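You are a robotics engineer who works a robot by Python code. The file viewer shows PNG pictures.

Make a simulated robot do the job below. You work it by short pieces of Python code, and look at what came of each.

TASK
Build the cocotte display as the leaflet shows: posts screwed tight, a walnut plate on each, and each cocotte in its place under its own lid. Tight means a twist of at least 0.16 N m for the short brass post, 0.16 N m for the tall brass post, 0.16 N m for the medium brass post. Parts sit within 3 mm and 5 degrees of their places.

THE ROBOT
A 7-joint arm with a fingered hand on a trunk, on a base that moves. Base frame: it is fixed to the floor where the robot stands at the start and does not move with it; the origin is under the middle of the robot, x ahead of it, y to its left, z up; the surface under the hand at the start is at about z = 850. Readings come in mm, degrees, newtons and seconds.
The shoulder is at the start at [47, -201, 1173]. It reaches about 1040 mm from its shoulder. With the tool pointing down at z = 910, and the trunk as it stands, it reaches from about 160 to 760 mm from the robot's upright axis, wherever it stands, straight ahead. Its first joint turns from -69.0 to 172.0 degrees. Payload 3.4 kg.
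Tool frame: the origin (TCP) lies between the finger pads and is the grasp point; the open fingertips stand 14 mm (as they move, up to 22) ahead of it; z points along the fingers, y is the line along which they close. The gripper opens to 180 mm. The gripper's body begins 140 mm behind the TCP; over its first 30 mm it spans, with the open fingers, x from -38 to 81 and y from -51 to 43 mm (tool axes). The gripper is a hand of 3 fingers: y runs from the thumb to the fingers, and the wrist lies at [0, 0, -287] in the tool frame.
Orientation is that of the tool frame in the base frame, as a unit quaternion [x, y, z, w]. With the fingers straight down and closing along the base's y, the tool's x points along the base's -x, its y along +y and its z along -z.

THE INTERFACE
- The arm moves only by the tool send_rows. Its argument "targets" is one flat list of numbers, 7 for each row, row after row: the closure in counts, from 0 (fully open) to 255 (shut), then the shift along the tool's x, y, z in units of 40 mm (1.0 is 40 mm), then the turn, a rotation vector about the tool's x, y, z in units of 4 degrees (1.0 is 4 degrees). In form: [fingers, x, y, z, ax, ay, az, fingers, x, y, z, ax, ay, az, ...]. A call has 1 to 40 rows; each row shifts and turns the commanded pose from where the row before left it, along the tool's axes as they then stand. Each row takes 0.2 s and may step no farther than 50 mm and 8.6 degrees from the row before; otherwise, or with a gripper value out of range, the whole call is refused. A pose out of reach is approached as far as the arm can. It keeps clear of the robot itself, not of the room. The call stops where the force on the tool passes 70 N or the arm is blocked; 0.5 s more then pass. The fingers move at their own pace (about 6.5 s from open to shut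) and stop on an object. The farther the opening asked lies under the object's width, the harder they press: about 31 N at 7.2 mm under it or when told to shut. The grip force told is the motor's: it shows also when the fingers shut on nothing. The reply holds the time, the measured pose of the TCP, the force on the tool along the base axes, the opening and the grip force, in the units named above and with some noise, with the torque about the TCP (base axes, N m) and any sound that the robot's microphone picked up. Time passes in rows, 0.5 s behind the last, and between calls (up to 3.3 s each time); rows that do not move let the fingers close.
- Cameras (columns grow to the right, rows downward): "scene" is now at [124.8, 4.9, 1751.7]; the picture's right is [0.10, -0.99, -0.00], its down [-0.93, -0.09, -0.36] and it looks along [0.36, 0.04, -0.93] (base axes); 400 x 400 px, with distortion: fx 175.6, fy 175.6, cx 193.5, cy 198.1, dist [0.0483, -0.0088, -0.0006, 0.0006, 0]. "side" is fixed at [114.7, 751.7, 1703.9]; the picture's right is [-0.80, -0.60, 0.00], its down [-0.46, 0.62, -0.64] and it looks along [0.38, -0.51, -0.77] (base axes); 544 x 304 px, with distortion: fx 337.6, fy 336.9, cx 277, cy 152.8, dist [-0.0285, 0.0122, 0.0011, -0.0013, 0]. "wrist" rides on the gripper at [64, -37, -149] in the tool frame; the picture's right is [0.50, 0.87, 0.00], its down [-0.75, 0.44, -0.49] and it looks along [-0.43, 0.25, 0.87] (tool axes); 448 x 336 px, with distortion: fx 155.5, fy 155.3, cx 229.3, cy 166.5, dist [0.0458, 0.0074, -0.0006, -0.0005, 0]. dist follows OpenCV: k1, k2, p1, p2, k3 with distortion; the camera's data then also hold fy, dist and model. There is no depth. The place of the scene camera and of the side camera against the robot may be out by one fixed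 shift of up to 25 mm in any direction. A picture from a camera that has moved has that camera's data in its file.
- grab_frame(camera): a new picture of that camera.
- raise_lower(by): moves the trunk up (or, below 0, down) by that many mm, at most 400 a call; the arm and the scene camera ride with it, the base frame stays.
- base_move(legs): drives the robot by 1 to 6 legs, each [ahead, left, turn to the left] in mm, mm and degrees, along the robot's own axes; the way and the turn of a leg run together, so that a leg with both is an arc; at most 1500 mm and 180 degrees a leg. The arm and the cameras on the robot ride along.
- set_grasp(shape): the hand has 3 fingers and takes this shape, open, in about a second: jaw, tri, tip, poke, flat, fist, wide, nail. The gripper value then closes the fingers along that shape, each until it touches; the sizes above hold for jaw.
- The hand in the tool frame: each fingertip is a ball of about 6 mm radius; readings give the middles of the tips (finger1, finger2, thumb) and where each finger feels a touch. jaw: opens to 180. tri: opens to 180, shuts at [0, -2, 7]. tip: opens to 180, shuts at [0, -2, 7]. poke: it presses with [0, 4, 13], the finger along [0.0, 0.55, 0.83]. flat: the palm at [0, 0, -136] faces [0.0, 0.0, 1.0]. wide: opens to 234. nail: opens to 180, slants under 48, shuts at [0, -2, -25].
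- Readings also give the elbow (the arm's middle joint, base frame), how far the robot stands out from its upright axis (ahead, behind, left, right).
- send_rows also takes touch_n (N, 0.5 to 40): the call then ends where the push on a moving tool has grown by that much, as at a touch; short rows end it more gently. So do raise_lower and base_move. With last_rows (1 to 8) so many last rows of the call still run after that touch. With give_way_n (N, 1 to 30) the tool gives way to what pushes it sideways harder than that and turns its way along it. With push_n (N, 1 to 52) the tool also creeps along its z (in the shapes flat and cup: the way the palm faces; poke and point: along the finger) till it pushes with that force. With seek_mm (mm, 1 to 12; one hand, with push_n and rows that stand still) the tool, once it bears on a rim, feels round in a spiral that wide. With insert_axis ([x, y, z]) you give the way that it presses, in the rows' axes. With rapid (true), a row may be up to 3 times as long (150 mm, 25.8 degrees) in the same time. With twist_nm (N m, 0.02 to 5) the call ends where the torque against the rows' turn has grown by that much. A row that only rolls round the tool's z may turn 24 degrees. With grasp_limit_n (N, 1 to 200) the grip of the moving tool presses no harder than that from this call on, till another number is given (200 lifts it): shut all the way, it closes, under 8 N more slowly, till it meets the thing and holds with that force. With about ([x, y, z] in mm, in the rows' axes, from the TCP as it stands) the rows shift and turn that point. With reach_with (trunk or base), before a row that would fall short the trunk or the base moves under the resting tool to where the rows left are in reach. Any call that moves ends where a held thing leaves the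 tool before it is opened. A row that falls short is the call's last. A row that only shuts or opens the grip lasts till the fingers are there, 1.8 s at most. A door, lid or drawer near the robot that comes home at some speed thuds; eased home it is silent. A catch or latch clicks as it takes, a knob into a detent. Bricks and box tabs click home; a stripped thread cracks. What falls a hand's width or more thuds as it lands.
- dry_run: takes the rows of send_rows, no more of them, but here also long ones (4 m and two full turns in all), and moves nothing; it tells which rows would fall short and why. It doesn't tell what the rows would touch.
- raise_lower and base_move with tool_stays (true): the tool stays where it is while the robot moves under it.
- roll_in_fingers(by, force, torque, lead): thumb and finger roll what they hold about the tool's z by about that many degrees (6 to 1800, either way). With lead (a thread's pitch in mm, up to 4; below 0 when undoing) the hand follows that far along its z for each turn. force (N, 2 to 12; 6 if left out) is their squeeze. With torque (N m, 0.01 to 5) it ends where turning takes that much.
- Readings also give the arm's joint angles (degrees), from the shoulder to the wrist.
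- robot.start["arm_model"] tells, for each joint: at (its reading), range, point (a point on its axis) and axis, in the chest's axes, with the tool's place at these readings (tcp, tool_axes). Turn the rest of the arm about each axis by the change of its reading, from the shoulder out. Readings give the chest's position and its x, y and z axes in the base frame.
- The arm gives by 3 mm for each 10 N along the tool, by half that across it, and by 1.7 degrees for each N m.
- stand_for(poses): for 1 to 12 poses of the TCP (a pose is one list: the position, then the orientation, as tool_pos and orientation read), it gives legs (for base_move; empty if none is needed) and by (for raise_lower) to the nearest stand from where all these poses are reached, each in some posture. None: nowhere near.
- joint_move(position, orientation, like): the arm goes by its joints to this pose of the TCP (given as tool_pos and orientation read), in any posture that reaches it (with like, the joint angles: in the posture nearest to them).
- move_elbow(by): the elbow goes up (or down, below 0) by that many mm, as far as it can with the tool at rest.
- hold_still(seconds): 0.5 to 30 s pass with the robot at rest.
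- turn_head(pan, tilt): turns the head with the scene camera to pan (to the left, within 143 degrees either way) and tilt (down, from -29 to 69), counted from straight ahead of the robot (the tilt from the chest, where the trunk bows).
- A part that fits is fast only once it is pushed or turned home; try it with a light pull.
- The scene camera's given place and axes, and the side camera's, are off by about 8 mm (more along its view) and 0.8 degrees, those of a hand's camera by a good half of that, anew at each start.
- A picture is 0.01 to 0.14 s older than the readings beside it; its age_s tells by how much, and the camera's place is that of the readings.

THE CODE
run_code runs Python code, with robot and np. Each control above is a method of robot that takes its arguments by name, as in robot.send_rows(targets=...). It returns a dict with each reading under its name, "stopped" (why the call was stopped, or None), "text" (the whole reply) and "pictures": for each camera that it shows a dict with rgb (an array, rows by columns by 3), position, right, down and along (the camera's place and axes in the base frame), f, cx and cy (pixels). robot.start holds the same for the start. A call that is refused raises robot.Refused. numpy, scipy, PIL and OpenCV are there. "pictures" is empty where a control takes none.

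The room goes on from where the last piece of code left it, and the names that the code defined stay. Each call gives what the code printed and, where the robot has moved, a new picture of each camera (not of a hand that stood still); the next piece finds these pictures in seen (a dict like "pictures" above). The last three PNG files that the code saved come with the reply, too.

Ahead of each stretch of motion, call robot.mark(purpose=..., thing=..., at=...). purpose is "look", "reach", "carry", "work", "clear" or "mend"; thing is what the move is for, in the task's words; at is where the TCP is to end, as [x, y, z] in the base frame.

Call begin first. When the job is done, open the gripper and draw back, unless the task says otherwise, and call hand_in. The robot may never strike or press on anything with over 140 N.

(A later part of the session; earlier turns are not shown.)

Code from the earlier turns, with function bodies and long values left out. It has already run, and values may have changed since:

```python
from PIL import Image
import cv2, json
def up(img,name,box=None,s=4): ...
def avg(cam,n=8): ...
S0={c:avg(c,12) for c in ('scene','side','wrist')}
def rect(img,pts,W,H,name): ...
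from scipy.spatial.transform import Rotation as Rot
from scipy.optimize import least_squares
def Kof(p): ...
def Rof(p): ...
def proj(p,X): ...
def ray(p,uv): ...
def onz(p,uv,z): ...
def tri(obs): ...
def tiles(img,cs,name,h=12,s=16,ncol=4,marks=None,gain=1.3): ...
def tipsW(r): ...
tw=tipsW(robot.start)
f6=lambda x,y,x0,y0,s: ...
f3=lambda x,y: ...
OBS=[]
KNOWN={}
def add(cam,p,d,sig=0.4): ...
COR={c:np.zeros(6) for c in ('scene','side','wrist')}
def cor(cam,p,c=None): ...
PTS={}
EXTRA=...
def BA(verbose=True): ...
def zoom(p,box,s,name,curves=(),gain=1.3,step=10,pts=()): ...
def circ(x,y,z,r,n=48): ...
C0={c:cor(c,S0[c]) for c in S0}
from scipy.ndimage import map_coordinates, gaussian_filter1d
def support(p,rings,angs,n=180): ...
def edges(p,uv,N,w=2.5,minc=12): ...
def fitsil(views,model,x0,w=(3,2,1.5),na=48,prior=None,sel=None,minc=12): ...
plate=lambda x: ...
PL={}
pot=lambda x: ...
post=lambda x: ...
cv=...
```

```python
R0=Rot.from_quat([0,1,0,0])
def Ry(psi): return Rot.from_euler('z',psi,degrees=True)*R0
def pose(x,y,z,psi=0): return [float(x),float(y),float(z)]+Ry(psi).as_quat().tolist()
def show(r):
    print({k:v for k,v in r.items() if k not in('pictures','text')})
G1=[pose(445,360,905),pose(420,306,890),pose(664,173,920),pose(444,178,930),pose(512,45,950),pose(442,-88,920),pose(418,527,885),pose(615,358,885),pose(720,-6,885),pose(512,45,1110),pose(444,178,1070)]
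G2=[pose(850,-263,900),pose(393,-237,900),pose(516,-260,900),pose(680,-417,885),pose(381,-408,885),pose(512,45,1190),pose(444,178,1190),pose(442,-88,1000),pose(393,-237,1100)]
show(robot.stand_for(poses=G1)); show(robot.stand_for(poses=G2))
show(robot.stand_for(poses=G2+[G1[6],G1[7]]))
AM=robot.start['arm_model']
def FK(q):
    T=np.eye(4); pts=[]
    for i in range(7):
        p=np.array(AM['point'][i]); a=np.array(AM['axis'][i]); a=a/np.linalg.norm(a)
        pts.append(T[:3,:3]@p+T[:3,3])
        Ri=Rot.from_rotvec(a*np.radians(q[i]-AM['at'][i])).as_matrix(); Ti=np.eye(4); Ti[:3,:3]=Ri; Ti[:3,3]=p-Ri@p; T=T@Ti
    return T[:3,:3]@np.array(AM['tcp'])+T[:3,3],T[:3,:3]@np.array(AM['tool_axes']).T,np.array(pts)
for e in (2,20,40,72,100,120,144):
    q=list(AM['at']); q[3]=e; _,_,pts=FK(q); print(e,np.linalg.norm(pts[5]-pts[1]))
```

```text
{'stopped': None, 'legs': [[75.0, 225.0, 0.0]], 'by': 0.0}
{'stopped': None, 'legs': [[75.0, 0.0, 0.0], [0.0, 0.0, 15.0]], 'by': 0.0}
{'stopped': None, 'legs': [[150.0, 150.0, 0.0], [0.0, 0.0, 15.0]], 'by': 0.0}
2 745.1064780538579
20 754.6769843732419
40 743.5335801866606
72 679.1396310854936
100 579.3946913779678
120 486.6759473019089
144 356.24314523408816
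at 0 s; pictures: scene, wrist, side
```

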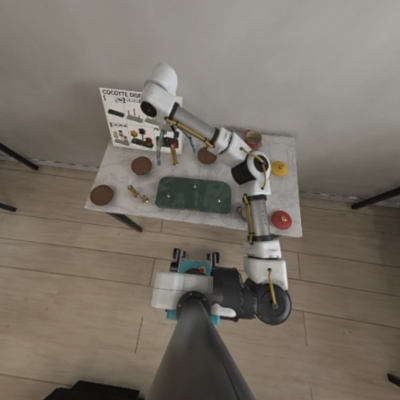

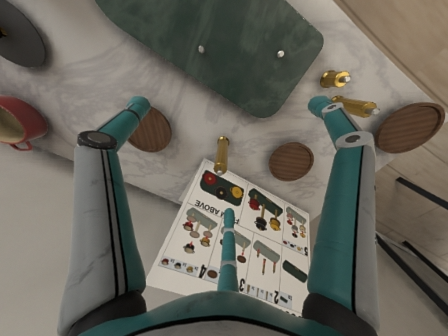

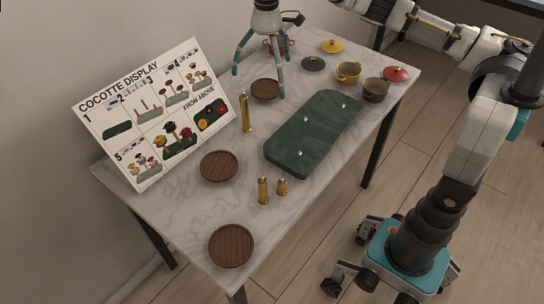

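```python
LOG=[]
def st(r,full=False):
    global last
    last=r; LOG.append({k:v for k,v in r.items() if k!='pictures'})
    R=Rot.from_quat(r['orientation']); z=R.apply([0,0,1]); 
    print('t',r.get('clock'),'pos',r['tool_pos'],'yaw %.1f'%yaw(r),'tilt',np.degrees(z[:2]).round(2),'F',r['force'],'T',r['ft_torque'],'gap',r['finger_gap'],'gf',r['grasp_force'],'stopped',r['stopped'])
    print('   q',r['joint angles'],'elbow',r['elbow'],'base',r['robot x, y, heading'],'chest',r['chest position'])
    ex={k:v for k,v in r.items() if k not in robot.start}
    if ex: print('   ',ex)
    if full: print(r['text'])
    return r
def yaw(r):
    x=Rot.from_quat(r['orientation']).apply([-1,0,0]); return np.degrees(np.arctan2(x[1],x[0]))
robot.mark(purpose='reach',thing='medium brass post',at=[445,360,915])
r=st(robot.base_move(legs=[[0,170,0]]),True)
S1={c:avg(c,6) for c in ('scene','side','wrist')}
C1={c:cor(c,S1[c]) for c in S1}
names=['sL','sM','sR','pT','pM','pS','Lbl','Lbr','Lk','Lr','Ly','Tfl']
tiles(S1['wrist']['rgb'],[np.clip(a,0,[447,335]) for a in proj(C1['wrist'],[PTS[n] for n in names])],'a.png')
tiles(S1['scene']['rgb'],proj(C1['scene'],[PTS[n] for n in names]),'b.png')
```

```text
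t 2.1 pos [587.0, 320.7, 1107.9] yaw 0.0 tilt [0. 0.] F [1.0, 0.0, 0.3] T [0.0, 0.01, -0.03] gap 179.9 gf 0.1 stopped None
   q [103.9, -3.8, -65.5, 72.7, 91.5, -115.3, -11.3] elbow [422.1, 25.3, 1245.7] base [2.2, 172.9, -0.1] chest [31.5, 169.9, 1174.5]
clock: 2.1
tool_pos: [587.0, 320.7, 1107.9]
orientation: [0.0, 1.0, 0.0, 0.0]
force: [1.0, 0.0, 0.3]
ft_torque: [0.0, 0.01, -0.03]
finger_gap: 179.9
grasp_force: 0.1
shape: jaw
fingertips: [[83.3, 48.3, 7.1], [-83.5, 47.8, 6.6], [-0.1, -95.7, 7.1]]
joint angles: [103.9, -3.8, -65.5, 72.7, 91.5, -115.3, -11.3]
elbow: [422.1, 25.3, 1245.7]
trunk travel left (down, up): [-281.0, 261.0]
robot x, y, heading: [2.2, 172.9, -0.1]
stands out: [679.0, 260.0, 253.0, 266.0]
chest position: [31.5, 169.9, 1174.5]
chest axes: [[0.9956, 0.0021, -0.0936], [-0.002, 1.0, 0.0007], [0.0936, -0.0005, 0.9956]]
head pan, tilt: [5.8, 68.8]
at 2 s; pictures: scene, wrist, side, a.png, b.png
```

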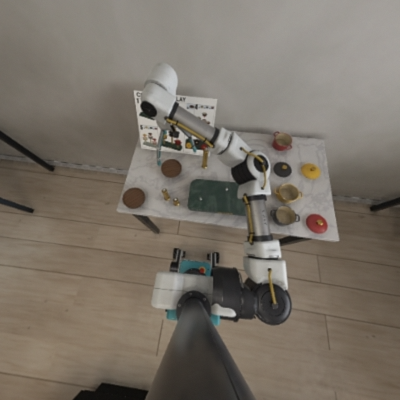

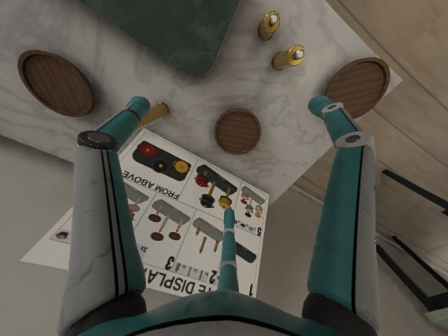

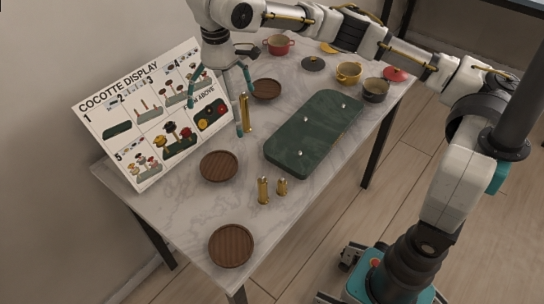

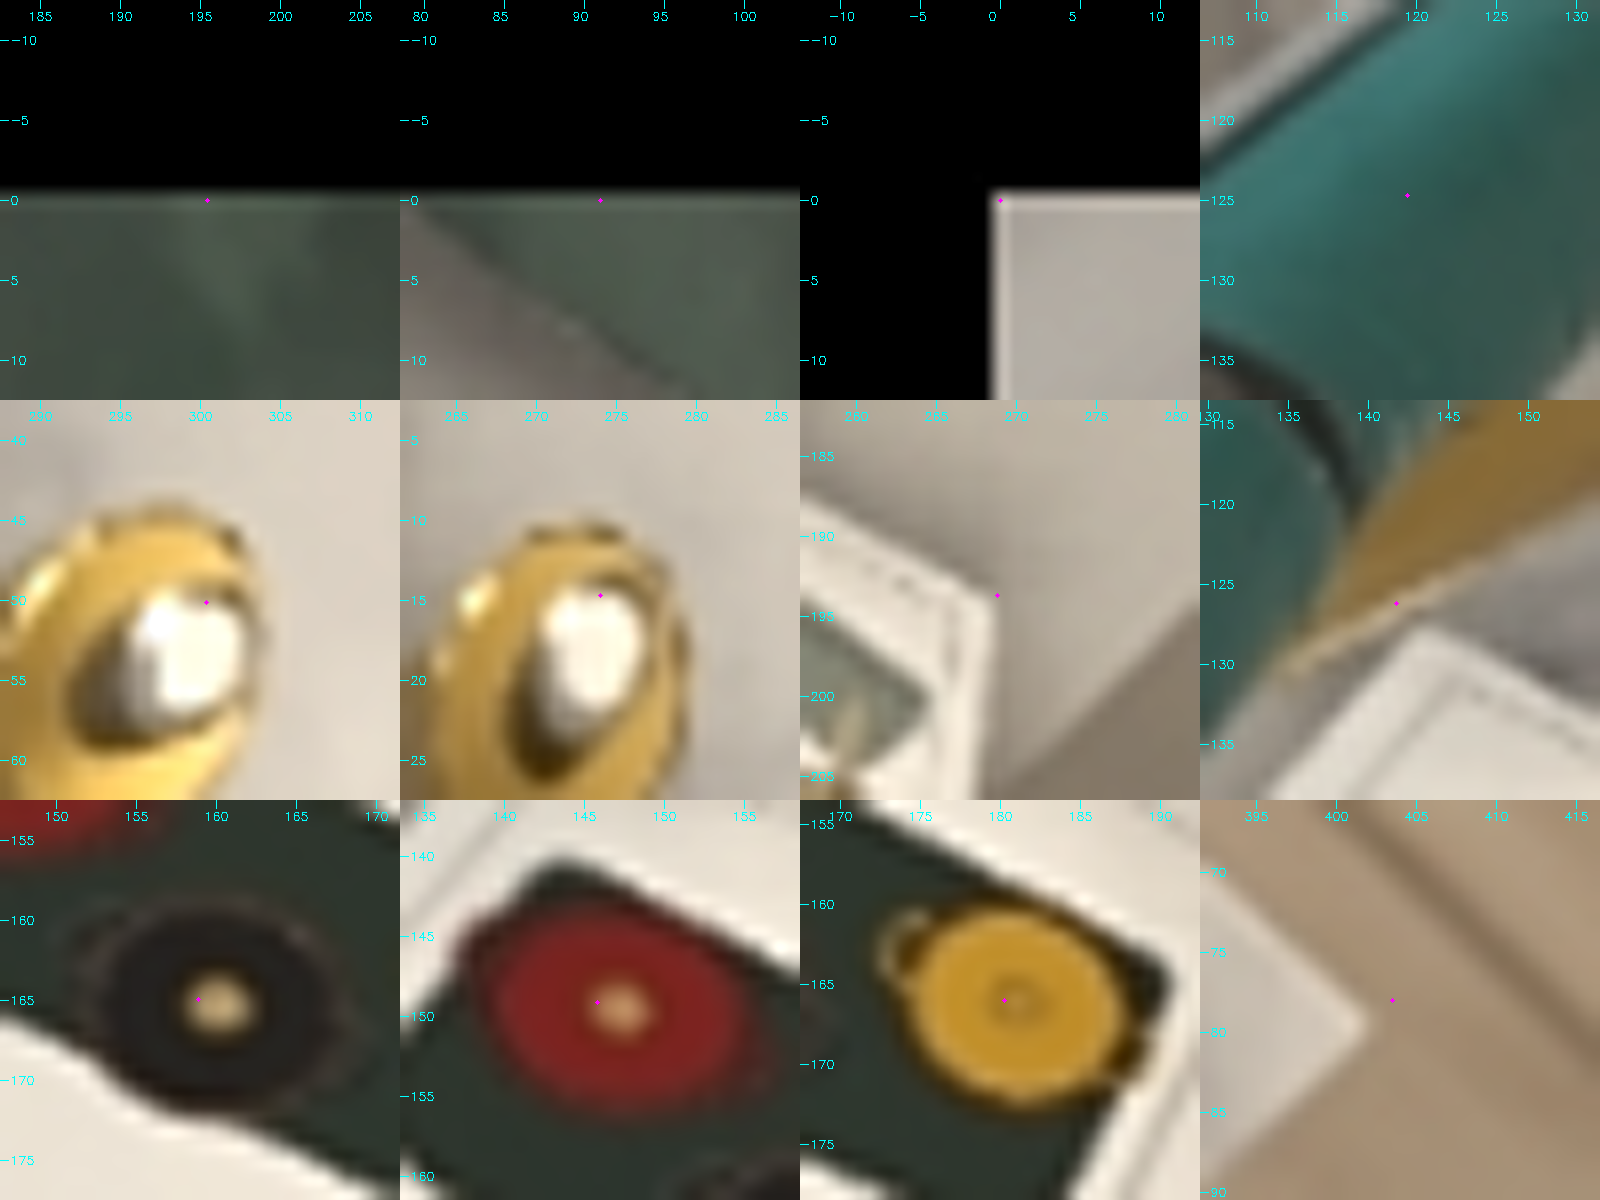

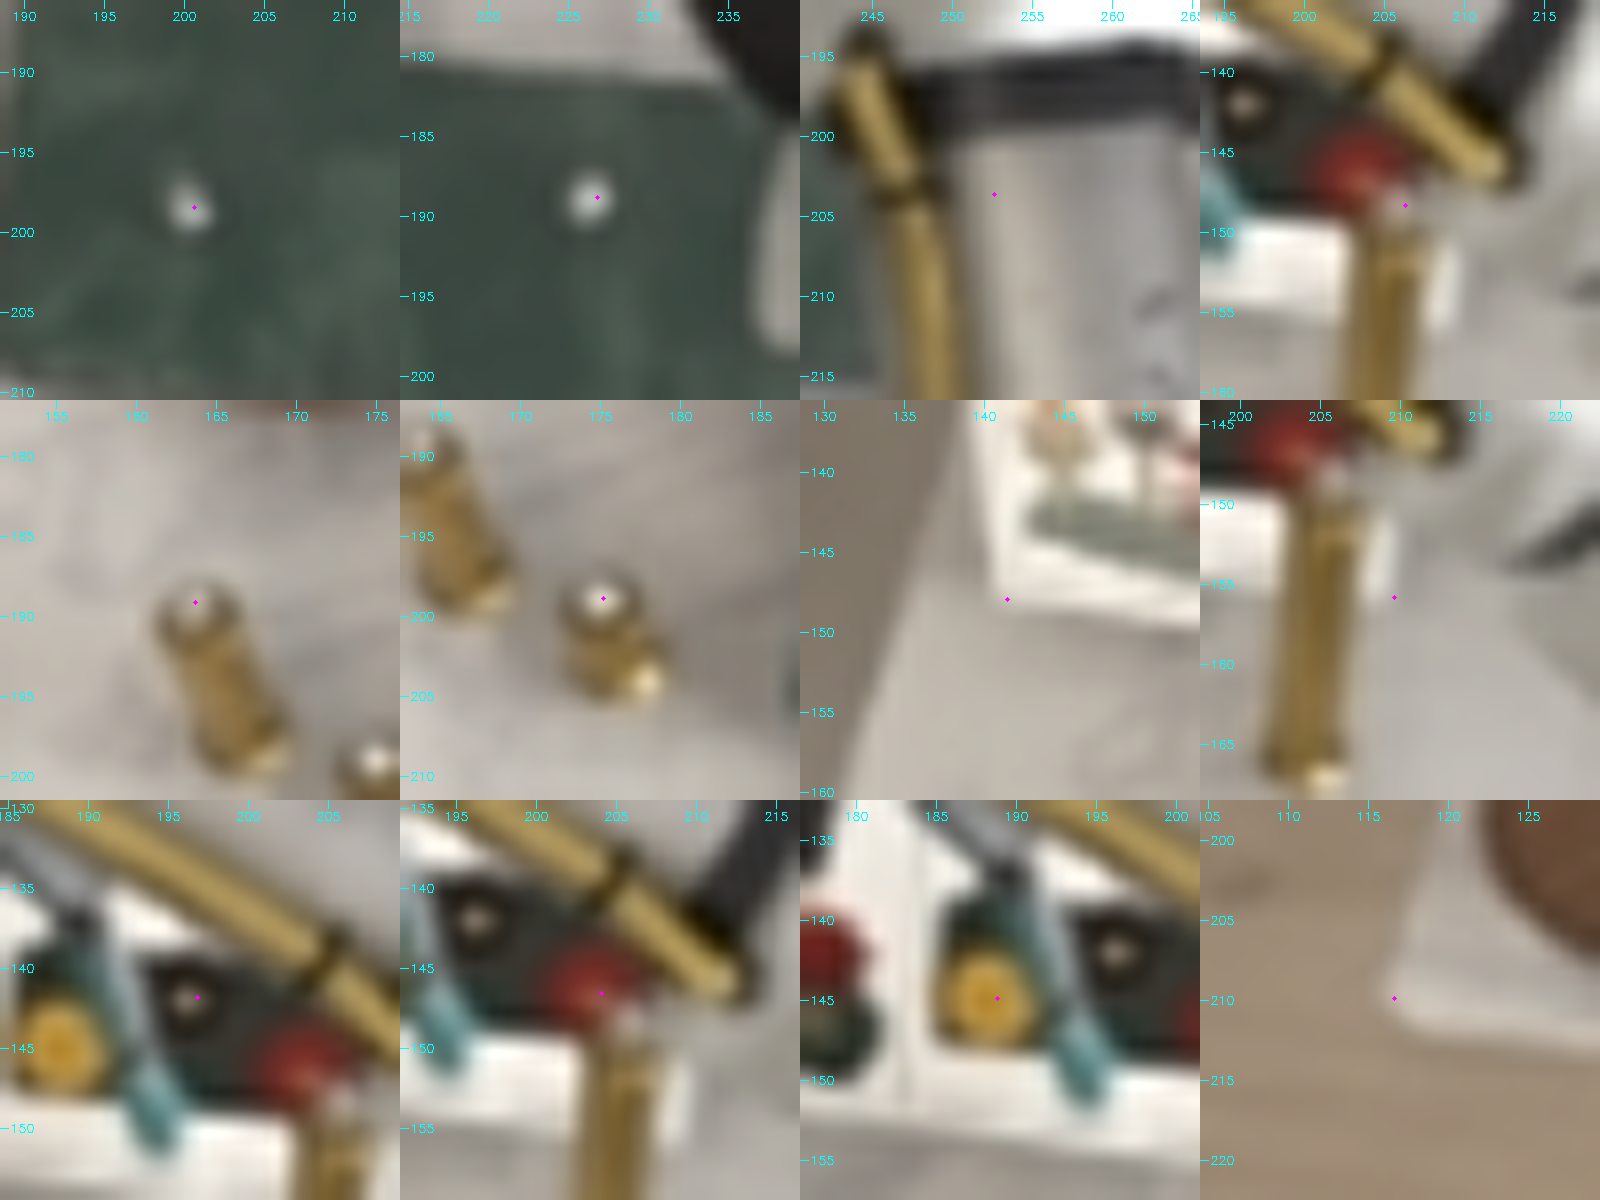

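```python
add('wrist',S1['wrist'],{'pM':(299.6,53.0),'pS':(273.7,18.0),'Lbl':(268.9,194.0),'Lbr':(143.3,127.3),'Lk':(160.1,165.3),'Lr':(147.3,149.6),'Ly':(181.1,166.3),'Tfl':(402.4,79.5)},0.5)
add('scene',S1['scene'],{'sL':(200.3,198.4),'sM':(226.3,188.9),'pT':(205.7,148.1),'pM':(163.5,189.0),'pS':(175,198.9),'Lbl':(140.7,148),'Lbr':(209.5,156.2),'Lk':(196.1,141.9),'Lr':(203.6,146.5),'Ly':(188.1,144.9)})
BA()
C1={c:cor(c,S1[c]) for c in S1}
tw1=tipsW(r)
tiles(S1['side']['rgb'],proj(C1['side'],tw1),'a.png',ncol=3)
zoom(C1['scene'],(262,122,342,242),11,'b.png')
```

```text
scene [-9.85  9.9  -5.05 -0.09  0.43  0.53] [4.14 5.19 3.22 0.34 0.26 0.17]
side [-2.32 10.74  1.28 -0.14  0.61  0.35] [3.99 4.84 3.44 0.28 0.24 0.2 ]
wrist [ 5.21  5.34 -2.79  0.05 -0.81  0.06] [1.28 1.33 1.21 0.28 0.24 0.17]
Lbl [751.08 562.83 854.7 ] [2.28 1.97 2.5 ] [('si', [0.1, 0.4]), ('sc', [0.1, -0.0]), ('wr', [-0.1, 0.2]), ('wr', [0.1, 0.1]), ('sc', [0.4, -0.1])]
Lbr [734.76 145.21 854.64] [2.1  1.64 2.51] [('si', [0.0, -0.1]), ('sc', [-0.5, -0.1]), ('wr', [-0.1, -0.3]), ('wr', [-0.0, -0.1]), ('sc', [-0.2, -0.4])]
Lk [776.1  228.25 920.73] [2.16 1.32 2.62] [('si', [0.0, 0.1]), ('sc', [-0.2, 0.1]), ('wr', [0.0, -0.0]), ('wr', [-0.0, 0.1]), ('sc', [0.3, -0.1])]
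Lr [762.62 184.03 901.11] [2.2  1.4  2.76] [('si', [-0.0, -0.0]), ('sc', [0.1, 0.4]), ('wr', [0.1, 0.1]), ('wr', [-0.1, 0.2]), ('sc', [0.1, 0.1])]
Ltl [ 902.52  557.78 1112.67] [3.22 1.94 2.58] [('si', [0.0, 0.1]), ('sc', [0.0, -0.1])]
Ltr [ 887.36  137.49 1112.66] [2.74 1.98 2.57] [('si', [0.1, 0.0]), ('sc', [-0.0, -0.1])]
Ly [765.53 273.81 901.74] [2.2  1.37 2.74] [('si', [0.0, 0.0]), ('wr', [0.1, -0.1]), ('wr', [0.1, 0.2]), ('sc', [0.3, -0.0])]
Tfl [352.44 616.93 849.23] [1.98 2.05 2.97] [('si', [-0.4, -0.2]), ('sc', [0.1, 0.9]), ('wr', [0.0, -0.0])]
Tfr [ 302.42 -516.49  849.27] [3.18 5.1  3.1 ] [('si', [0.1, 0.2]), ('sc', [0.1, -0.2])]
kR [ 376.24 -416.12  886.05] [2.69 4.37 4.28] [('si', [-0.1, 0.1]), ('sc', [0.1, 0.1])]
kY [ 681.4  -427.78  886.02] [3.72 4.63 4.29] [('si', [0.0, -0.2]), ('sc', [-0.1, 0.1])]
pM [446.78 361.83 965.87] [1.18 1.14 1.85] [('si', [-0.1, 0.1]), ('sc', [-0.0, -0.1]), ('wr', [-0.3, 0.4]), ('wr', [0.2, -0.5]), ('sc', [-0.1, -0.1])]
pS [420.46 307.26 913.72] [1.33 1.17 2.08] [('si', [-0.3, 0.1]), ('sc', [-0.3, -0.3]), ('wr', [-0.5, 0.0]), ('wr', [0.1, -0.5]), ('sc', [-0.1, -0.2])]
pT [ 666.57  172.59 1015.36] [1.55 1.08 2.11] [('si', [-0.1, -0.1]), ('sc', [0.1, 0.4]), ('wr', [0.1, 0.2]), ('sc', [0.1, 0.1])]
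sL [443.88 178.09 889.19] [1.42 1.23 1.99] [('si', [0.1, 0.0]), ('sc', [-0.1, 0.1]), ('wr', [-0.1, 0.1]), ('sc', [-0.0, -0.1])]
sM [511.61  42.69 889.17] [1.47 1.36 1.99] [('si', [0.1, -0.1]), ('sc', [-0.0, -0.1]), ('wr', [0.1, 0.0]), ('sc', [0.1, -0.1])]
sR [440.51 -91.38 889.2 ] [1.96 2.2  2.  ] [('si', [-0.0, 0.1]), ('sc', [0.1, 0.0])]
f1 [('si', [0.3, -0.6]), ('sc', [-0.1, 0.4]), ('wr', [-0.2, 0.1])]
f2 [('si', [0.4, -0.3]), ('sc', [-0.1, 0.2]), ('wr', [0.2, 0.6])]
th [('si', [-0.1, 0.0]), ('sc', [-0.3, 0.1]), ('wr', [1.4, 1.1])]
cost 17.378040191450193 164
at 2 s; pictures: a.png, b.png
```

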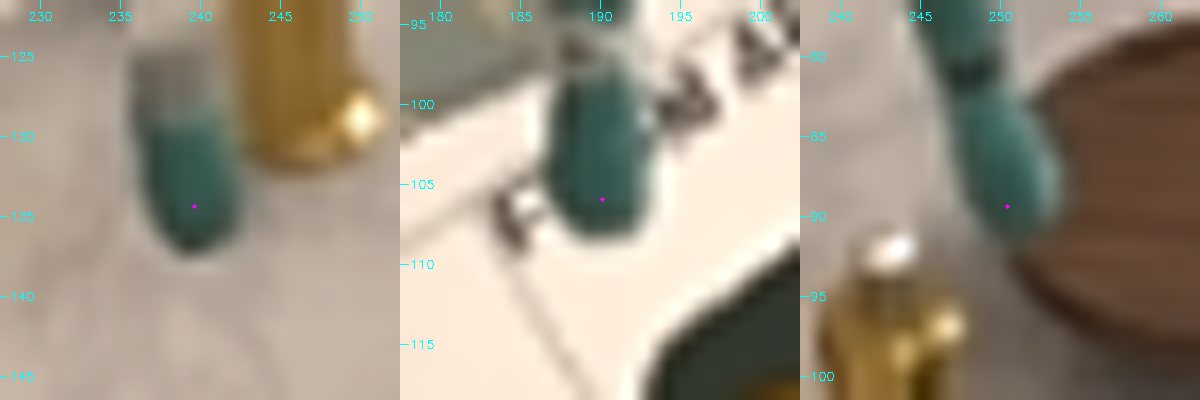

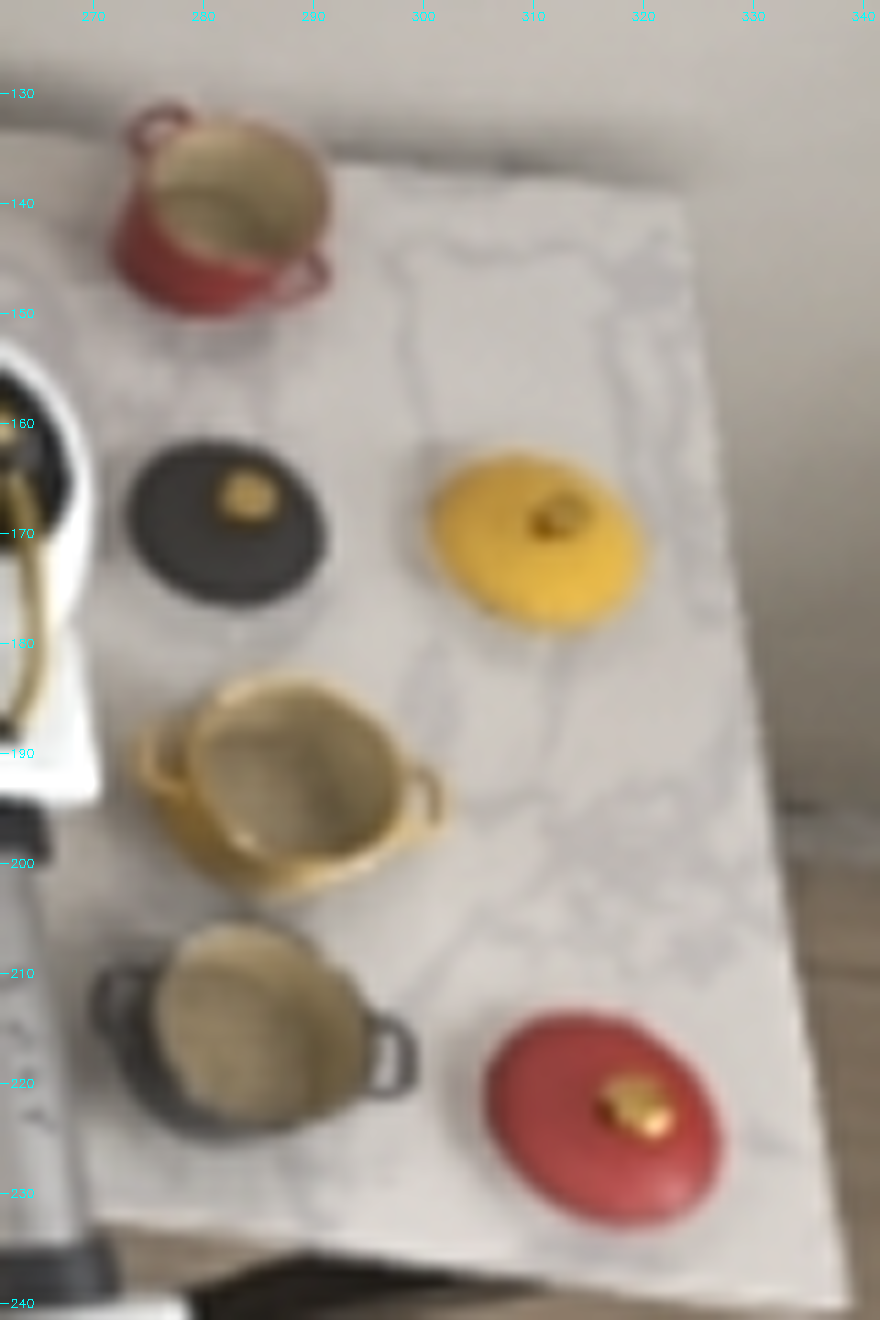

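```python
KNOWN.update(f1b=tw1[0],f2b=tw1[1],thb=tw1[2])
add('side',S1['side'],{'f1b':(239.6,134.6),'f2b':(190,105.7),'thb':(250.9,88.9)},0.6)
add('side',S1['side'],{'kK':(313,57.6)})
add('scene',S1['scene'],{'kR':(319.4,222),'kY':(312.9,168.2),'kK':(284.2,166.4),'Tfr':(339,240)},0.5)
BA(False); print({k:PTS[k] for k in ('pM','pS','pT','sL','sM','sR','kK','kR','Tfr')})
def cnt(gap): return float(np.clip(255*(1-gap/180),0,255))
def cur(): return np.array(last['tool_pos'],float),Rot.from_quat(last['orientation'])
PSI=0.0
def curpsi():
    y=yaw(last); return y+360*round((PSI-y)/360)
def mkrows(poses,grips,start=None):
    p,R=cur() if start is None else start; rows=[]
    for (q,Q),g in zip(poses,grips):
        d=R.inv().apply(q-p)/40; w=np.degrees((R.inv()*Q).as_rotvec())/4
        rows+=[float(g)]+d.tolist()+w.tolist(); p,R=q,Q
    return rows
def plan(wps,v=35,w=8.0,blend=25,nmin=1):
    """wps: list of (x,y,z,psi); a rounded path with eased ends"""
    p,R=cur(); W=[np.r_[p,curpsi()]]+[np.array(a,float) for a in wps]
    pts=[W[0]]
    for i in range(1,len(W)-1):
        a,b,c=W[i-1],W[i],W[i+1]; la=np.linalg.norm((b-a)[:3])+1e-6; lc=np.linalg.norm((c-b)[:3])+1e-6
        s=b+(a-b)*min(blend/la,.5); e=b+(c-b)*min(blend/lc,.5)
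        for t in np.linspace(0,1,12): pts.append((1-t)**2*s+2*t*(1-t)*b+t*t*e)
    pts=np.array(pts+[W[-1]]); d=np.diff(pts,axis=0)
    c=np.r_[0,np.cumsum(np.maximum(np.linalg.norm(d[:,:3],axis=1)/v,abs(d[:,3])/w)+1e-9)]
    n=max(nmin,1)
    while True:
        k=np.arange(n); sp=np.minimum(1,np.minimum((k+1)/3,(n-k)/4))
        if sp.sum()>=c[-1]: break
        n+=1
    s=np.cumsum(sp)/sp.sum()*c[-1]
    Q=np.stack([np.interp(s,c,pts[:,j]) for j in range(4)],1)
    return Q
GR=0.
def go(wps,gap=None,dry=False,v=35,w=8.0,blend=25,nmin=1,**kw):
    global PSI,GR
    Q=plan(wps,v,w,blend,nmin); g=GR if gap is None else cnt(gap)
    rows=mkrows([(q[:3],Ry(q[3])) for q in Q],[g]*len(Q))
    if dry:
        r=robot.dry_run(targets=rows); print(len(Q),r.get('text',r)); return
    r=robot.send_rows(targets=rows,**kw); GR=g; PSI=Q[-1,3]
    print(len(Q),'rows'); return st(r)
go([(447,362,1010,150)],gap=60,dry=True)
go([(447,362,1010,150),(447,362,905,150),(447,362,990,150),(444,178,990,150),(444,178,945,150)],gap=60,dry=True,v=48)
```

```text
scene [-9.84  9.25 -4.84 -0.13  0.43  0.51] [3.58 5.07 2.91 0.33 0.22 0.15]
side [-2.77 10.7   1.76 -0.15  0.64  0.32] [3.64 4.17 3.17 0.25 0.23 0.19]
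wrist [ 5.18  5.35 -2.57  0.08 -0.8   0.06] [1.26 1.32 1.16 0.27 0.24 0.16]
cost 18.32715580621387 180
{'pM': array([446.74, 361.82, 965.75]), 'pS': array([420.4 , 307.24, 913.64]), 'pT': array([ 666.59,  172.66, 1015.05]), 'sL': array([443.83, 178.08, 889.13]), 'sM': array([511.57,  42.74, 889.11]), 'sR': array([440.59, -91.36, 889.14]), 'kK': array([ 680.  , -274.57,  885.03]), 'kR': array([ 376.19, -415.77,  886.05]), 'Tfr': array([ 303.09, -517.36,  849.25])}
22 every row is in reach
fingertips at the last pose, as now bent (base frame): [[493.0, 278.0, 1004.0], [349.0, 361.0, 1004.0], [493.0, 445.0, 1004.0]]
29 every row is in reach
fingertips at the last pose, as now bent (base frame): [[490.0, 95.0, 938.0], [346.0, 177.0, 938.0], [490.0, 261.0, 938.0]]
at 2 s; pictures: scene, wrist, side
```

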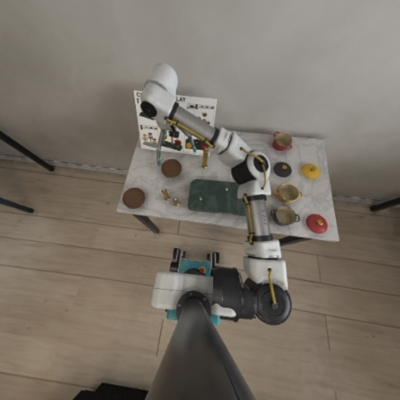

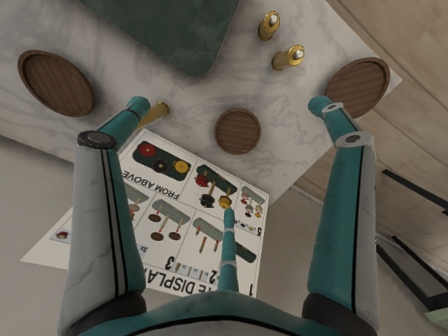

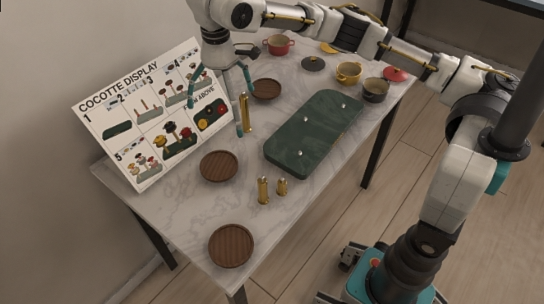

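```python
robot.mark(purpose='reach',thing='medium brass post',at=[447,362,910])
r=go([(447,362,1000,150)],gap=56)
print(r['fingertips'])
def snap(n=6,cams=('scene','side','wrist')):
    S={c:avg(c,n if c=='wrist' else 2) for c in cams}; S['r']=last; return S
def CC(S): return {c:cor(c,S[c]) for c in S if c!='r'}
S2=snap(); C2=CC(S2)
def vis(p,names):
    out=[]
    for n in names:
        X=PTS[n] if n in PTS else KNOWN[n]
        c=(X-p['position'])@Rof(p)
        if c[2]<=0 or np.hypot(*c[:2])/c[2]>2: continue
        uv=proj(p,X)[0]
        if 2<uv[0]<p['rgb'].shape[1]-3 and 2<uv[1]<p['rgb'].shape[0]-3: out.append((n,uv))
    return out
V=vis(C2['wrist'],PTS); print(V)
zoom(C2['wrist'],(0,0,448,336),3,'a.png',pts=[v[1] for v in V],step=20)
tiles(S2['wrist']['rgb'],[v[1] for v in V],'b.png')
zoom(C2['side'],(210,70,330,220),8,'c.png',pts=proj(C2['side'],tipsW(r)))
```

```text
22 rows
t 7.8 pos [444.9, 361.7, 1000.6] yaw 150.0 tilt [-0.13  0.39] F [0.4, -0.2, 0.2] T [0.01, -0.02, -0.02] gap 56.0 gf 0.0 stopped None
   q [102.8, 0.6, -79.6, 102.5, 99.9, -98.3, -136.4] elbow [427.7, -0.7, 1233.3] base [-0.1, 172.9, 0.4] chest [30.4, 168.2, 1176.5]
    {"joints allow a turn about the tool's z of": [340.0, -30.0]}
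[[29.8, 17.0, 7.2], [-29.9, 17.4, 7.4], [0.1, -34.8, 8.1]]
[('Tfl', array([113.67, 162.27])), ('pM', array([226.84, 140.06])), ('pS', array([261.26, 144.15])), ('sL', array([339.41, 124.49]))]
at 8 s; pictures: scene, wrist, side, a.png, b.png, c.png
```

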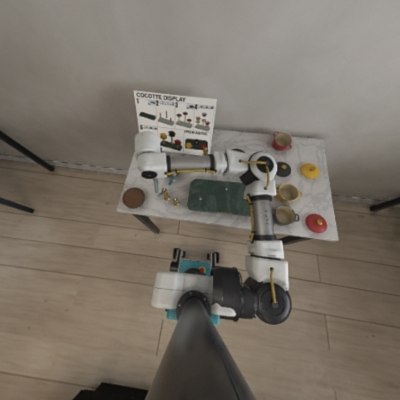

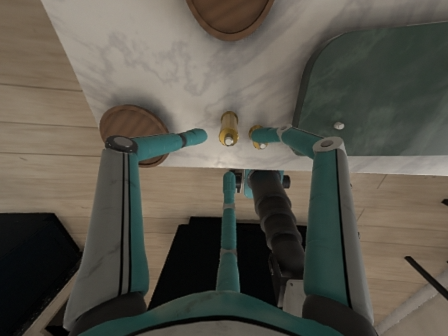

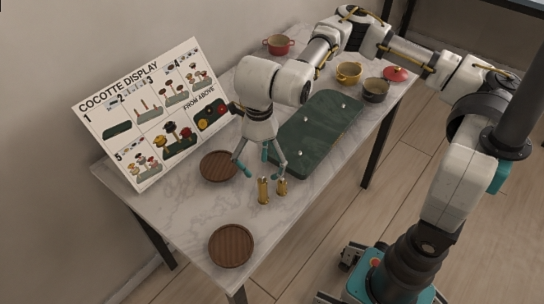

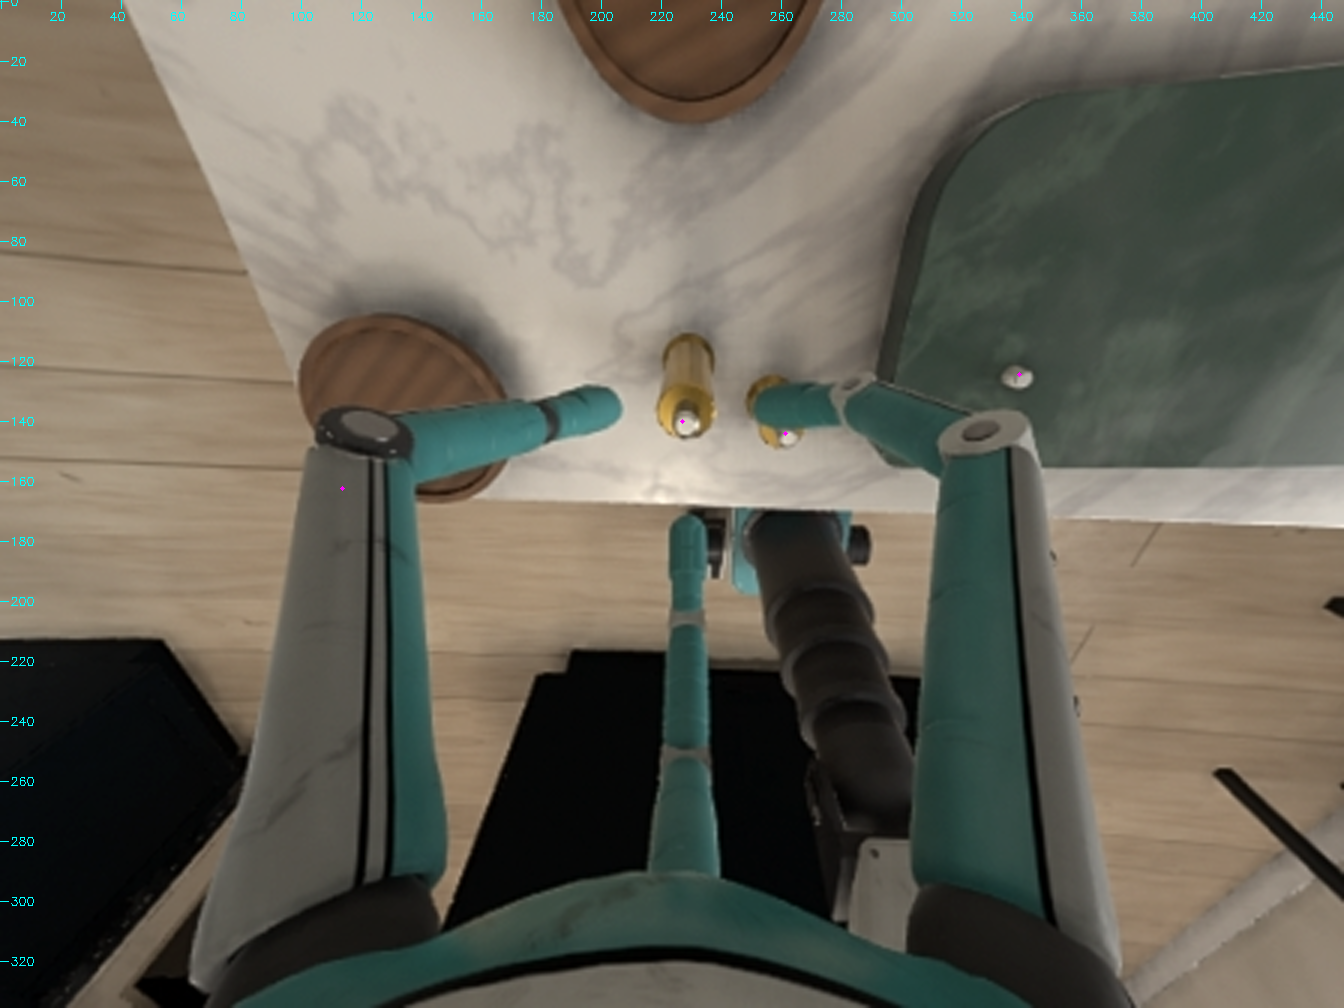

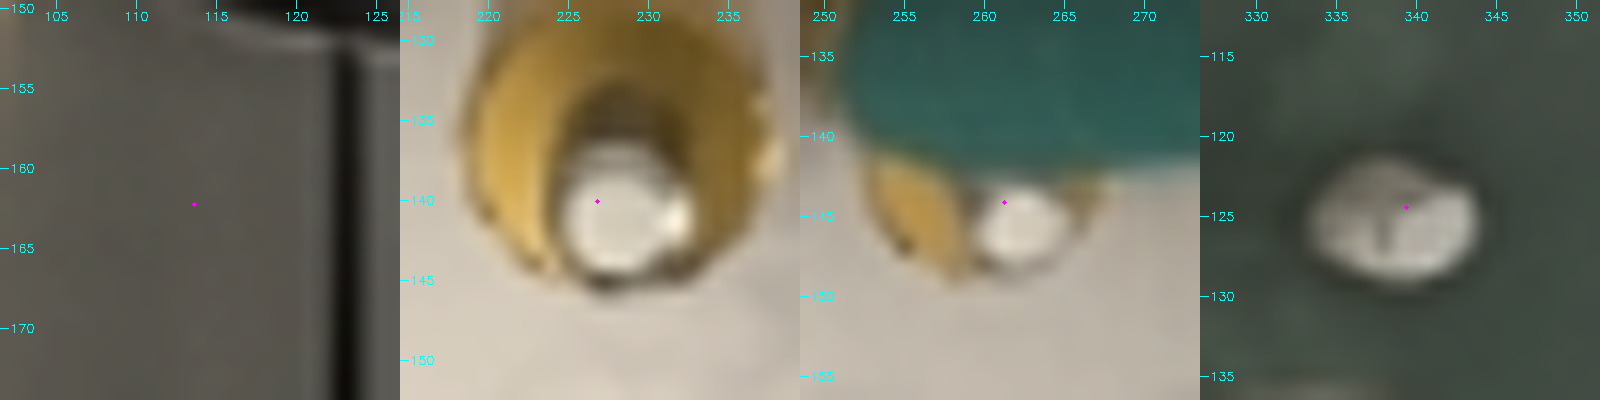

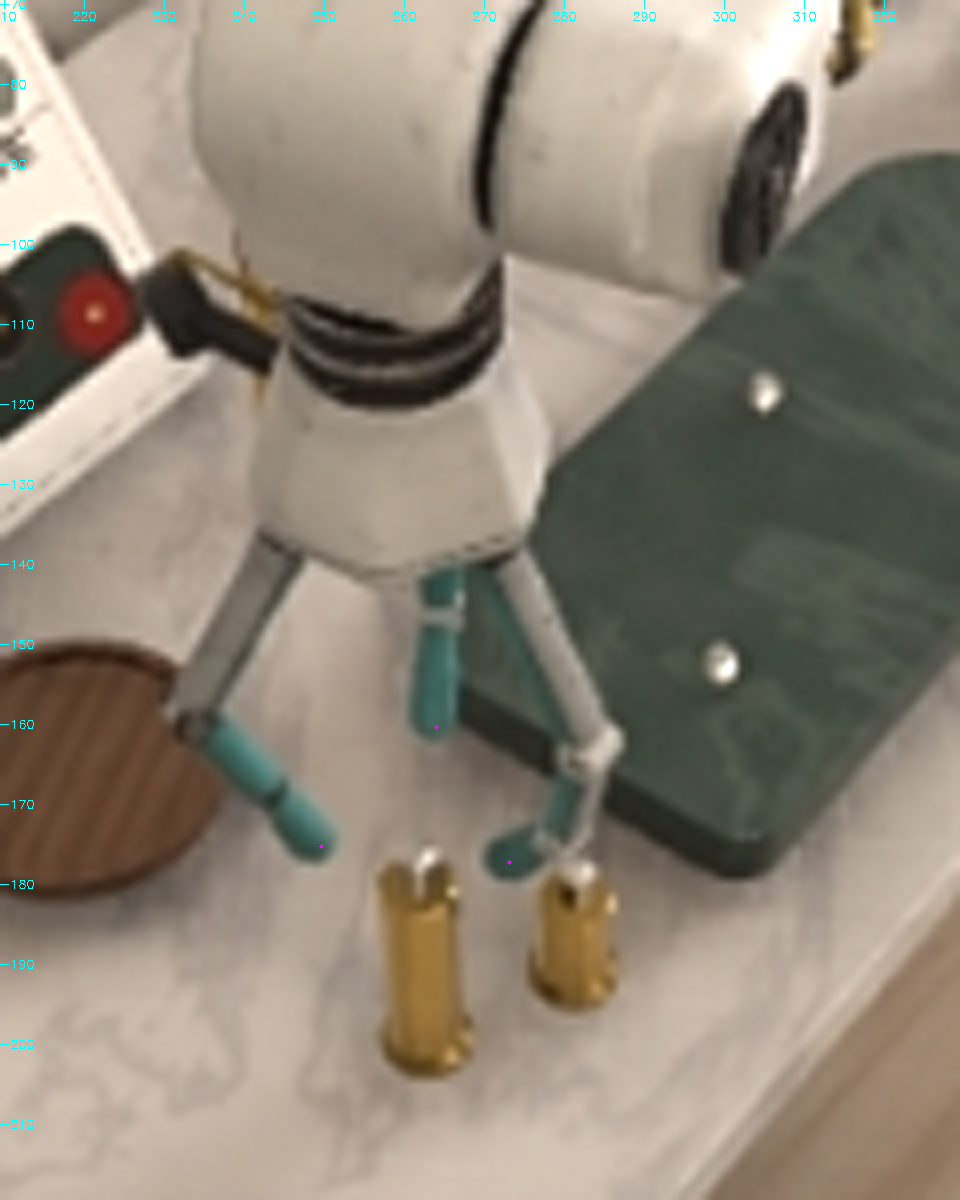

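```python
tw2=tipsW(r); KNOWN.update(f1c=tw2[0],f2c=tw2[1],thc=tw2[2])
add('wrist',S2['wrist'],{'pM':(228.2,141.3),'pS':(262.3,145.5),'sL':(338.6,125.2)},0.5)
add('side',S2['side'],{'f1c':(263.7,159.8),'f2c':(272.6,177),'thc':(249.0,174.8)},0.6)
BA(False); print({k:PTS[k] for k in ('pM','pS','pT','sL','sM','sR','Tfr')})
C2=CC(S2)
zoom(C2['wrist'],(180,100,280,200),12,'a.png',pts=proj(C2['wrist'],tw2),curves=[circ(*PTS['pM'][:2],PTS['pM'][2]-14,12),circ(*PTS['pM'][:2],852,16)])
for i in range(4):
    g=robot.grab_frame(camera='wrist'); print(g.keys() if i==0 else '',g.get('tool_pos'),g['pictures']['wrist']['position'],g['pictures']['wrist']['along'])
```

```text
scene [-8.54  7.92 -6.32 -0.28  0.39  0.47] [3.52 4.59 2.64 0.29 0.21 0.14]
side [-2.69  9.68  0.24 -0.23  0.69  0.2 ] [3.18 3.7  2.66 0.22 0.19 0.14]
wrist [ 3.83  5.36 -2.8   0.22 -0.61  0.09] [1.08 1.28 1.12 0.22 0.19 0.15]
cost 21.703395485474047 192
{'pM': array([445.78, 361.1 , 965.86]), 'pS': array([419.3 , 306.4 , 913.95]), 'pT': array([ 666.49,  172.13, 1014.21]), 'sL': array([442.86, 177.78, 888.15]), 'sM': array([510.89,  41.8 , 888.15]), 'sR': array([440.06, -92.75, 888.17]), 'Tfr': array([ 302.44, -519.02,  849.43])}
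dict_keys(['stopped', 'text', 'taken', 'pictures']) None [ 519.2  359.9 1150.8] [-0.5   0.01 -0.87]
 None [ 519.2  359.9 1150.8] [-0.5   0.01 -0.87]
 None [ 519.2  359.9 1150.8] [-0.5   0.01 -0.87]
 None [ 519.2  359.9 1150.8] [-0.5   0.01 -0.87]
at 8 s; pictures: a.png
```

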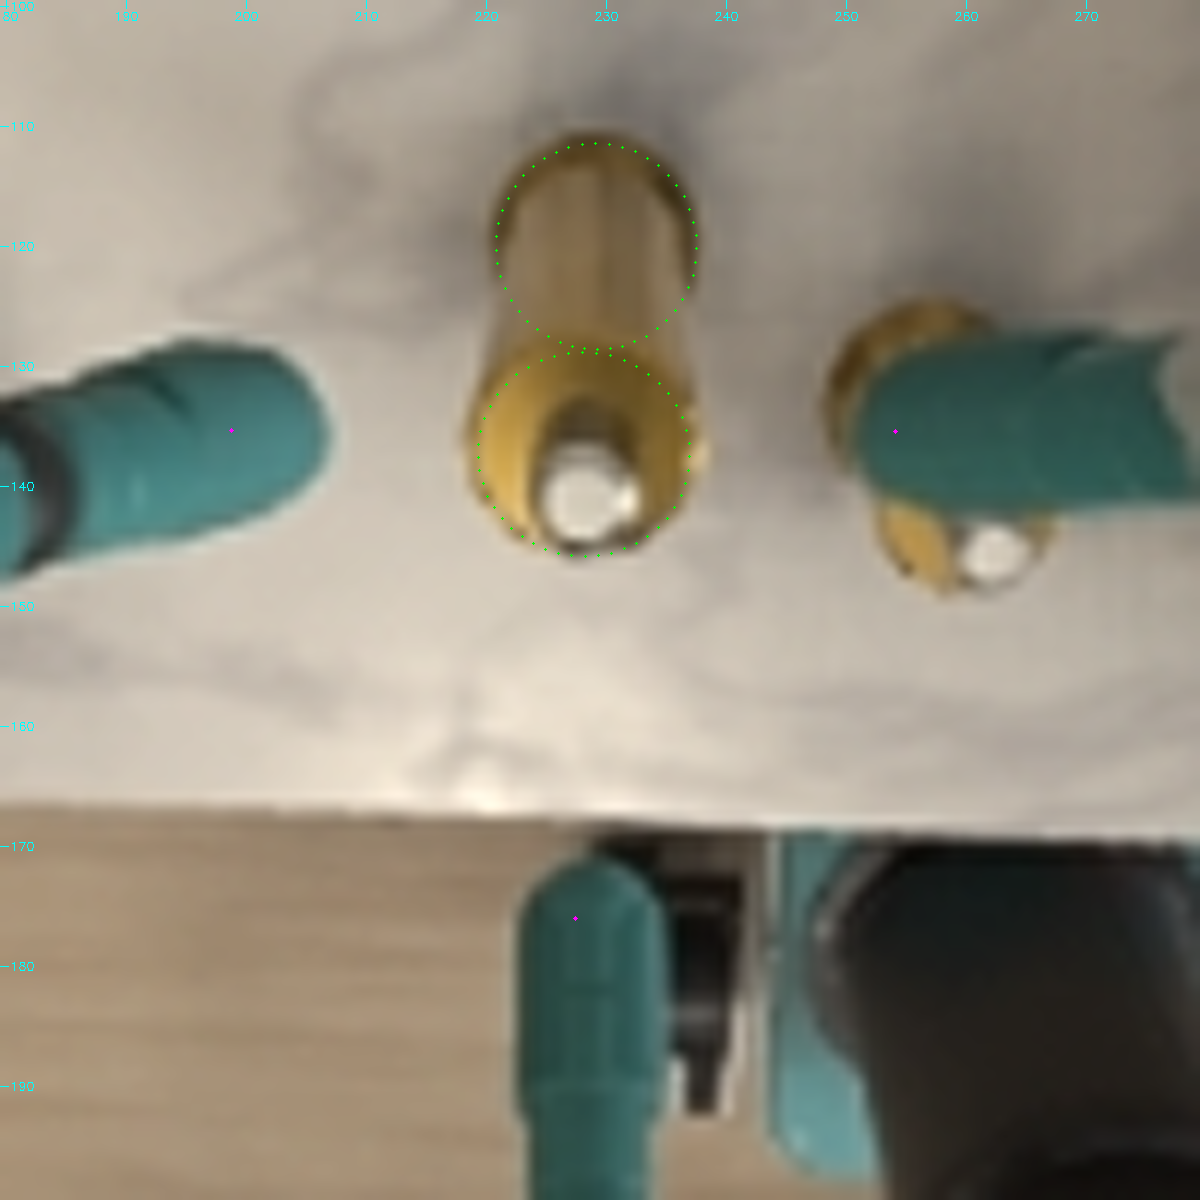

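```python
S0['r']=robot.start; S1['r']=LOG[0]
for S in (S0,S1,S2):
    R=Rot.from_quat(S['r']['orientation']); p=S['wrist']
    print(R.inv().apply(p['position']-S['r']['tool_pos']), (R.inv()*Rot.from_matrix(Rof(p))).as_euler('ZXZ',degrees=True))
    rr=S['r']; Cx=np.array(rr['chest axes']).T; t,Rt,_=FK(rr['joint angles']); print('  FK',np.array(rr['chest position'])+Cx@t-rr['tool_pos'])
add('wrist',S2['wrist'],{'thc':(200.6,135.5),'f1c':(257.3,135.5),'f2c':(228.9,176.4)},0.6)
def BA(verbose=False,sp=.4,sr=.08):
    names=sorted({o[2] for o in OBS if o[2] not in KNOWN})
    cams=['scene','side','wrist']
    for n in names:
        if n not in PTS: PTS[n]=tri([(cor(o[0],o[1]),o[3]) for o in OBS if o[2]==n])[0]
    groups={}
    for o in OBS: groups.setdefault((o[0],tuple(o[1]['position'])),[]).append(o)
    keys=[k for k in groups if k[0]!='side']
    nP=18+3*len(names)
    stands=sorted({STAND.get(k,CURST) for k in keys}-{CURST})
    x0=np.r_[np.concatenate([COR[c] for c in cams]),np.concatenate([PTS[n] for n in names]),np.zeros(6*len(keys)+3*len(stands))]
    def res(x,det=False):
        C={c:x[6*i:6*i+6] for i,c in enumerate(cams)}; P=dict(zip(names,x[18:nP].reshape(-1,3)))
        N=dict(zip(keys,x[nP:nP+6*len(keys)].reshape(-1,6))); O=dict(zip(stands,x[nP+6*len(keys):].reshape(-1,3))); O[CURST]=np.zeros(3)
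        def tr(s,X,sgn):
            o=O[s]*sgn; a=np.radians(o[2]); X=np.atleast_2d(X); return X+np.c_[o[0]-a*X[:,1],o[1]+a*X[:,0],0*X[:,0]]
        r=[];D=[]
        for k,g in groups.items():
            q=cor(k[0],g[0][1],C[k[0]]); X=[]
            for o in g:
                if o[2] in KNOWN: X.append(KNOWN[o[2]] if k[0]!='side' else tr(KST.get(o[2],CURST),KNOWN[o[2]],1)[0])
                else: X.append(P[o[2]])
            X=np.array(X); fr=np.array([o[2] not in KNOWN for o in g])
            if k[0]!='side' and fr.any():
                Y=tr(STAND.get(k,CURST),X[fr],-1); X[fr]=Y+N[k][:3]+np.cross(np.radians(N[k][3:]),Y-q['position'])
            e=proj(q,X)-np.array([o[3] for o in g]); D+=[(k[0],o[2],ee) for o,ee in zip(g,e)]
            r.append((e/np.array([o[4] for o in g])[:,None]).ravel())
        if det: return D,N,O
        r+= [C['scene']/[14,14,16,.7,.7,.7],C['side']/[14,14,16,.7,.7,.7],C['wrist']/[3.5,3.5,5,.4,.4,.4]]
        r+= [N[k]/[sp,sp,sp,sr,sr,sr] for k in keys]+[O[s]/[3,3,.3] for s in stands]
        for e in EXTRA: r.append(np.array(e(P)))
        return np.concatenate(r)
    s=least_squares(res,x0,loss='soft_l1',f_scale=1.5)
    sg=np.sqrt(np.diag(np.linalg.inv(s.jac.T@s.jac)))
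    for i,c in enumerate(cams): COR[c]=s.x[6*i:6*i+6]; print(c,COR[c],sg[6*i:6*i+6])
    D,N,O=res(s.x,True)
    for i,n in enumerate(names):
        PTS[n]=s.x[18+3*i:21+3*i]
        if verbose is True or (verbose and n in verbose): print(n,PTS[n],sg[18+3*i:21+3*i],[(d[0][:2],d[2].round(1).tolist()) for d in D if d[1]==n])
    print('big',[(d[0],d[1],d[2].round(1).tolist()) for d in D if abs(d[2]).max()>.9])
    print('stands',O,'cost',s.cost,len(s.fun))
    global OFFS; OFFS=O
CURST=1; STAND={(c,tuple(S0[c]['position'])):0 for c in ('scene','wrist')}; KST={'f1':0,'f2':0,'th':0}
BA(('pM','pS','pT','sL','sM','sR','Tfr'))
```

```text
[  63.62  -39.53 -149.7 ] [-120.27   29.52 -179.85]
  FK [-3.68  1.32  1.58]
[  63.4  -39.3 -148.2] [-120.18   29.47 -179.85]
  FK [-5.31  0.59  2.34]
[  64.42  -36.33 -150.38] [-119.99   29.58 -179.85]
  FK [-4.32 -0.24  3.02]
scene [-5.07  6.96 -6.34 -0.34  0.17  0.33] [3.79 4.68 3.99 0.31 0.23 0.21]
side [-1.11  8.57 -0.44 -0.3   0.58  0.04] [3.51 3.78 3.9  0.23 0.22 0.18]
wrist [ 1.09  5.24 -2.55  0.21 -0.18  0.05] [0.87 0.78 1.11 0.2  0.2  0.19]
Tfr [ 304.53 -517.16  851.17] [3.66 5.66 2.77] [('si', [0.1, -0.1]), ('sc', [0.1, -0.3]), ('sc', [-0.2, 0.2])]
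pM [445.66 361.47 965.43] [0.65 0.65 1.5 ] [('si', [-0.0, 0.0]), ('sc', [0.0, -0.1]), ('wr', [-0.3, 0.2]), ('wr', [0.6, -0.1]), ('sc', [-0.2, 0.0]), ('wr', [0.2, -0.0])]
pS [419.29 306.39 913.59] [0.78 0.75 1.78] [('si', [-0.1, -0.0]), ('sc', [-0.2, -0.3]), ('wr', [-0.5, -0.2]), ('wr', [0.3, -0.3]), ('sc', [-0.2, -0.1]), ('wr', [-0.0, -0.2])]
pT [ 667.91  172.29 1013.22] [1.66 1.34 2.16] [('si', [-0.2, -0.1]), ('sc', [0.3, 0.3]), ('wr', [0.2, 0.1]), ('sc', [0.1, 0.1])]
sL [443.56 177.49 887.59] [0.93 1.21 1.87] [('si', [0.0, 0.2]), ('sc', [0.0, 0.1]), ('wr', [0.0, 0.1]), ('sc', [-0.1, 0.0]), ('wr', [0.2, 0.1])]
sM [512.29  41.86 887.58] [1.41 1.77 1.89] [('si', [0.0, -0.1]), ('sc', [0.1, -0.2]), ('wr', [0.2, -0.1]), ('sc', [0.1, -0.1])]
sR [441.31 -92.83 887.61] [2.16 2.85 1.89] [('si', [-0.1, 0.2]), ('sc', [0.2, 0.0])]
big [('scene', 'Tfl', [-0.1, 1.0]), ('wrist', 'f1', [1.9, 1.0]), ('wrist', 'f2', [1.4, 1.2]), ('wrist', 'th', [3.5, 1.2]), ('wrist', 'f1c', [-1.7, 0.1])]
stands {0: array([0.85, 0.54, 0.01]), 1: array([0., 0., 0.])} cost 24.656289538275995 231
at 8 s; pictures: none, as the robot has not moved
```

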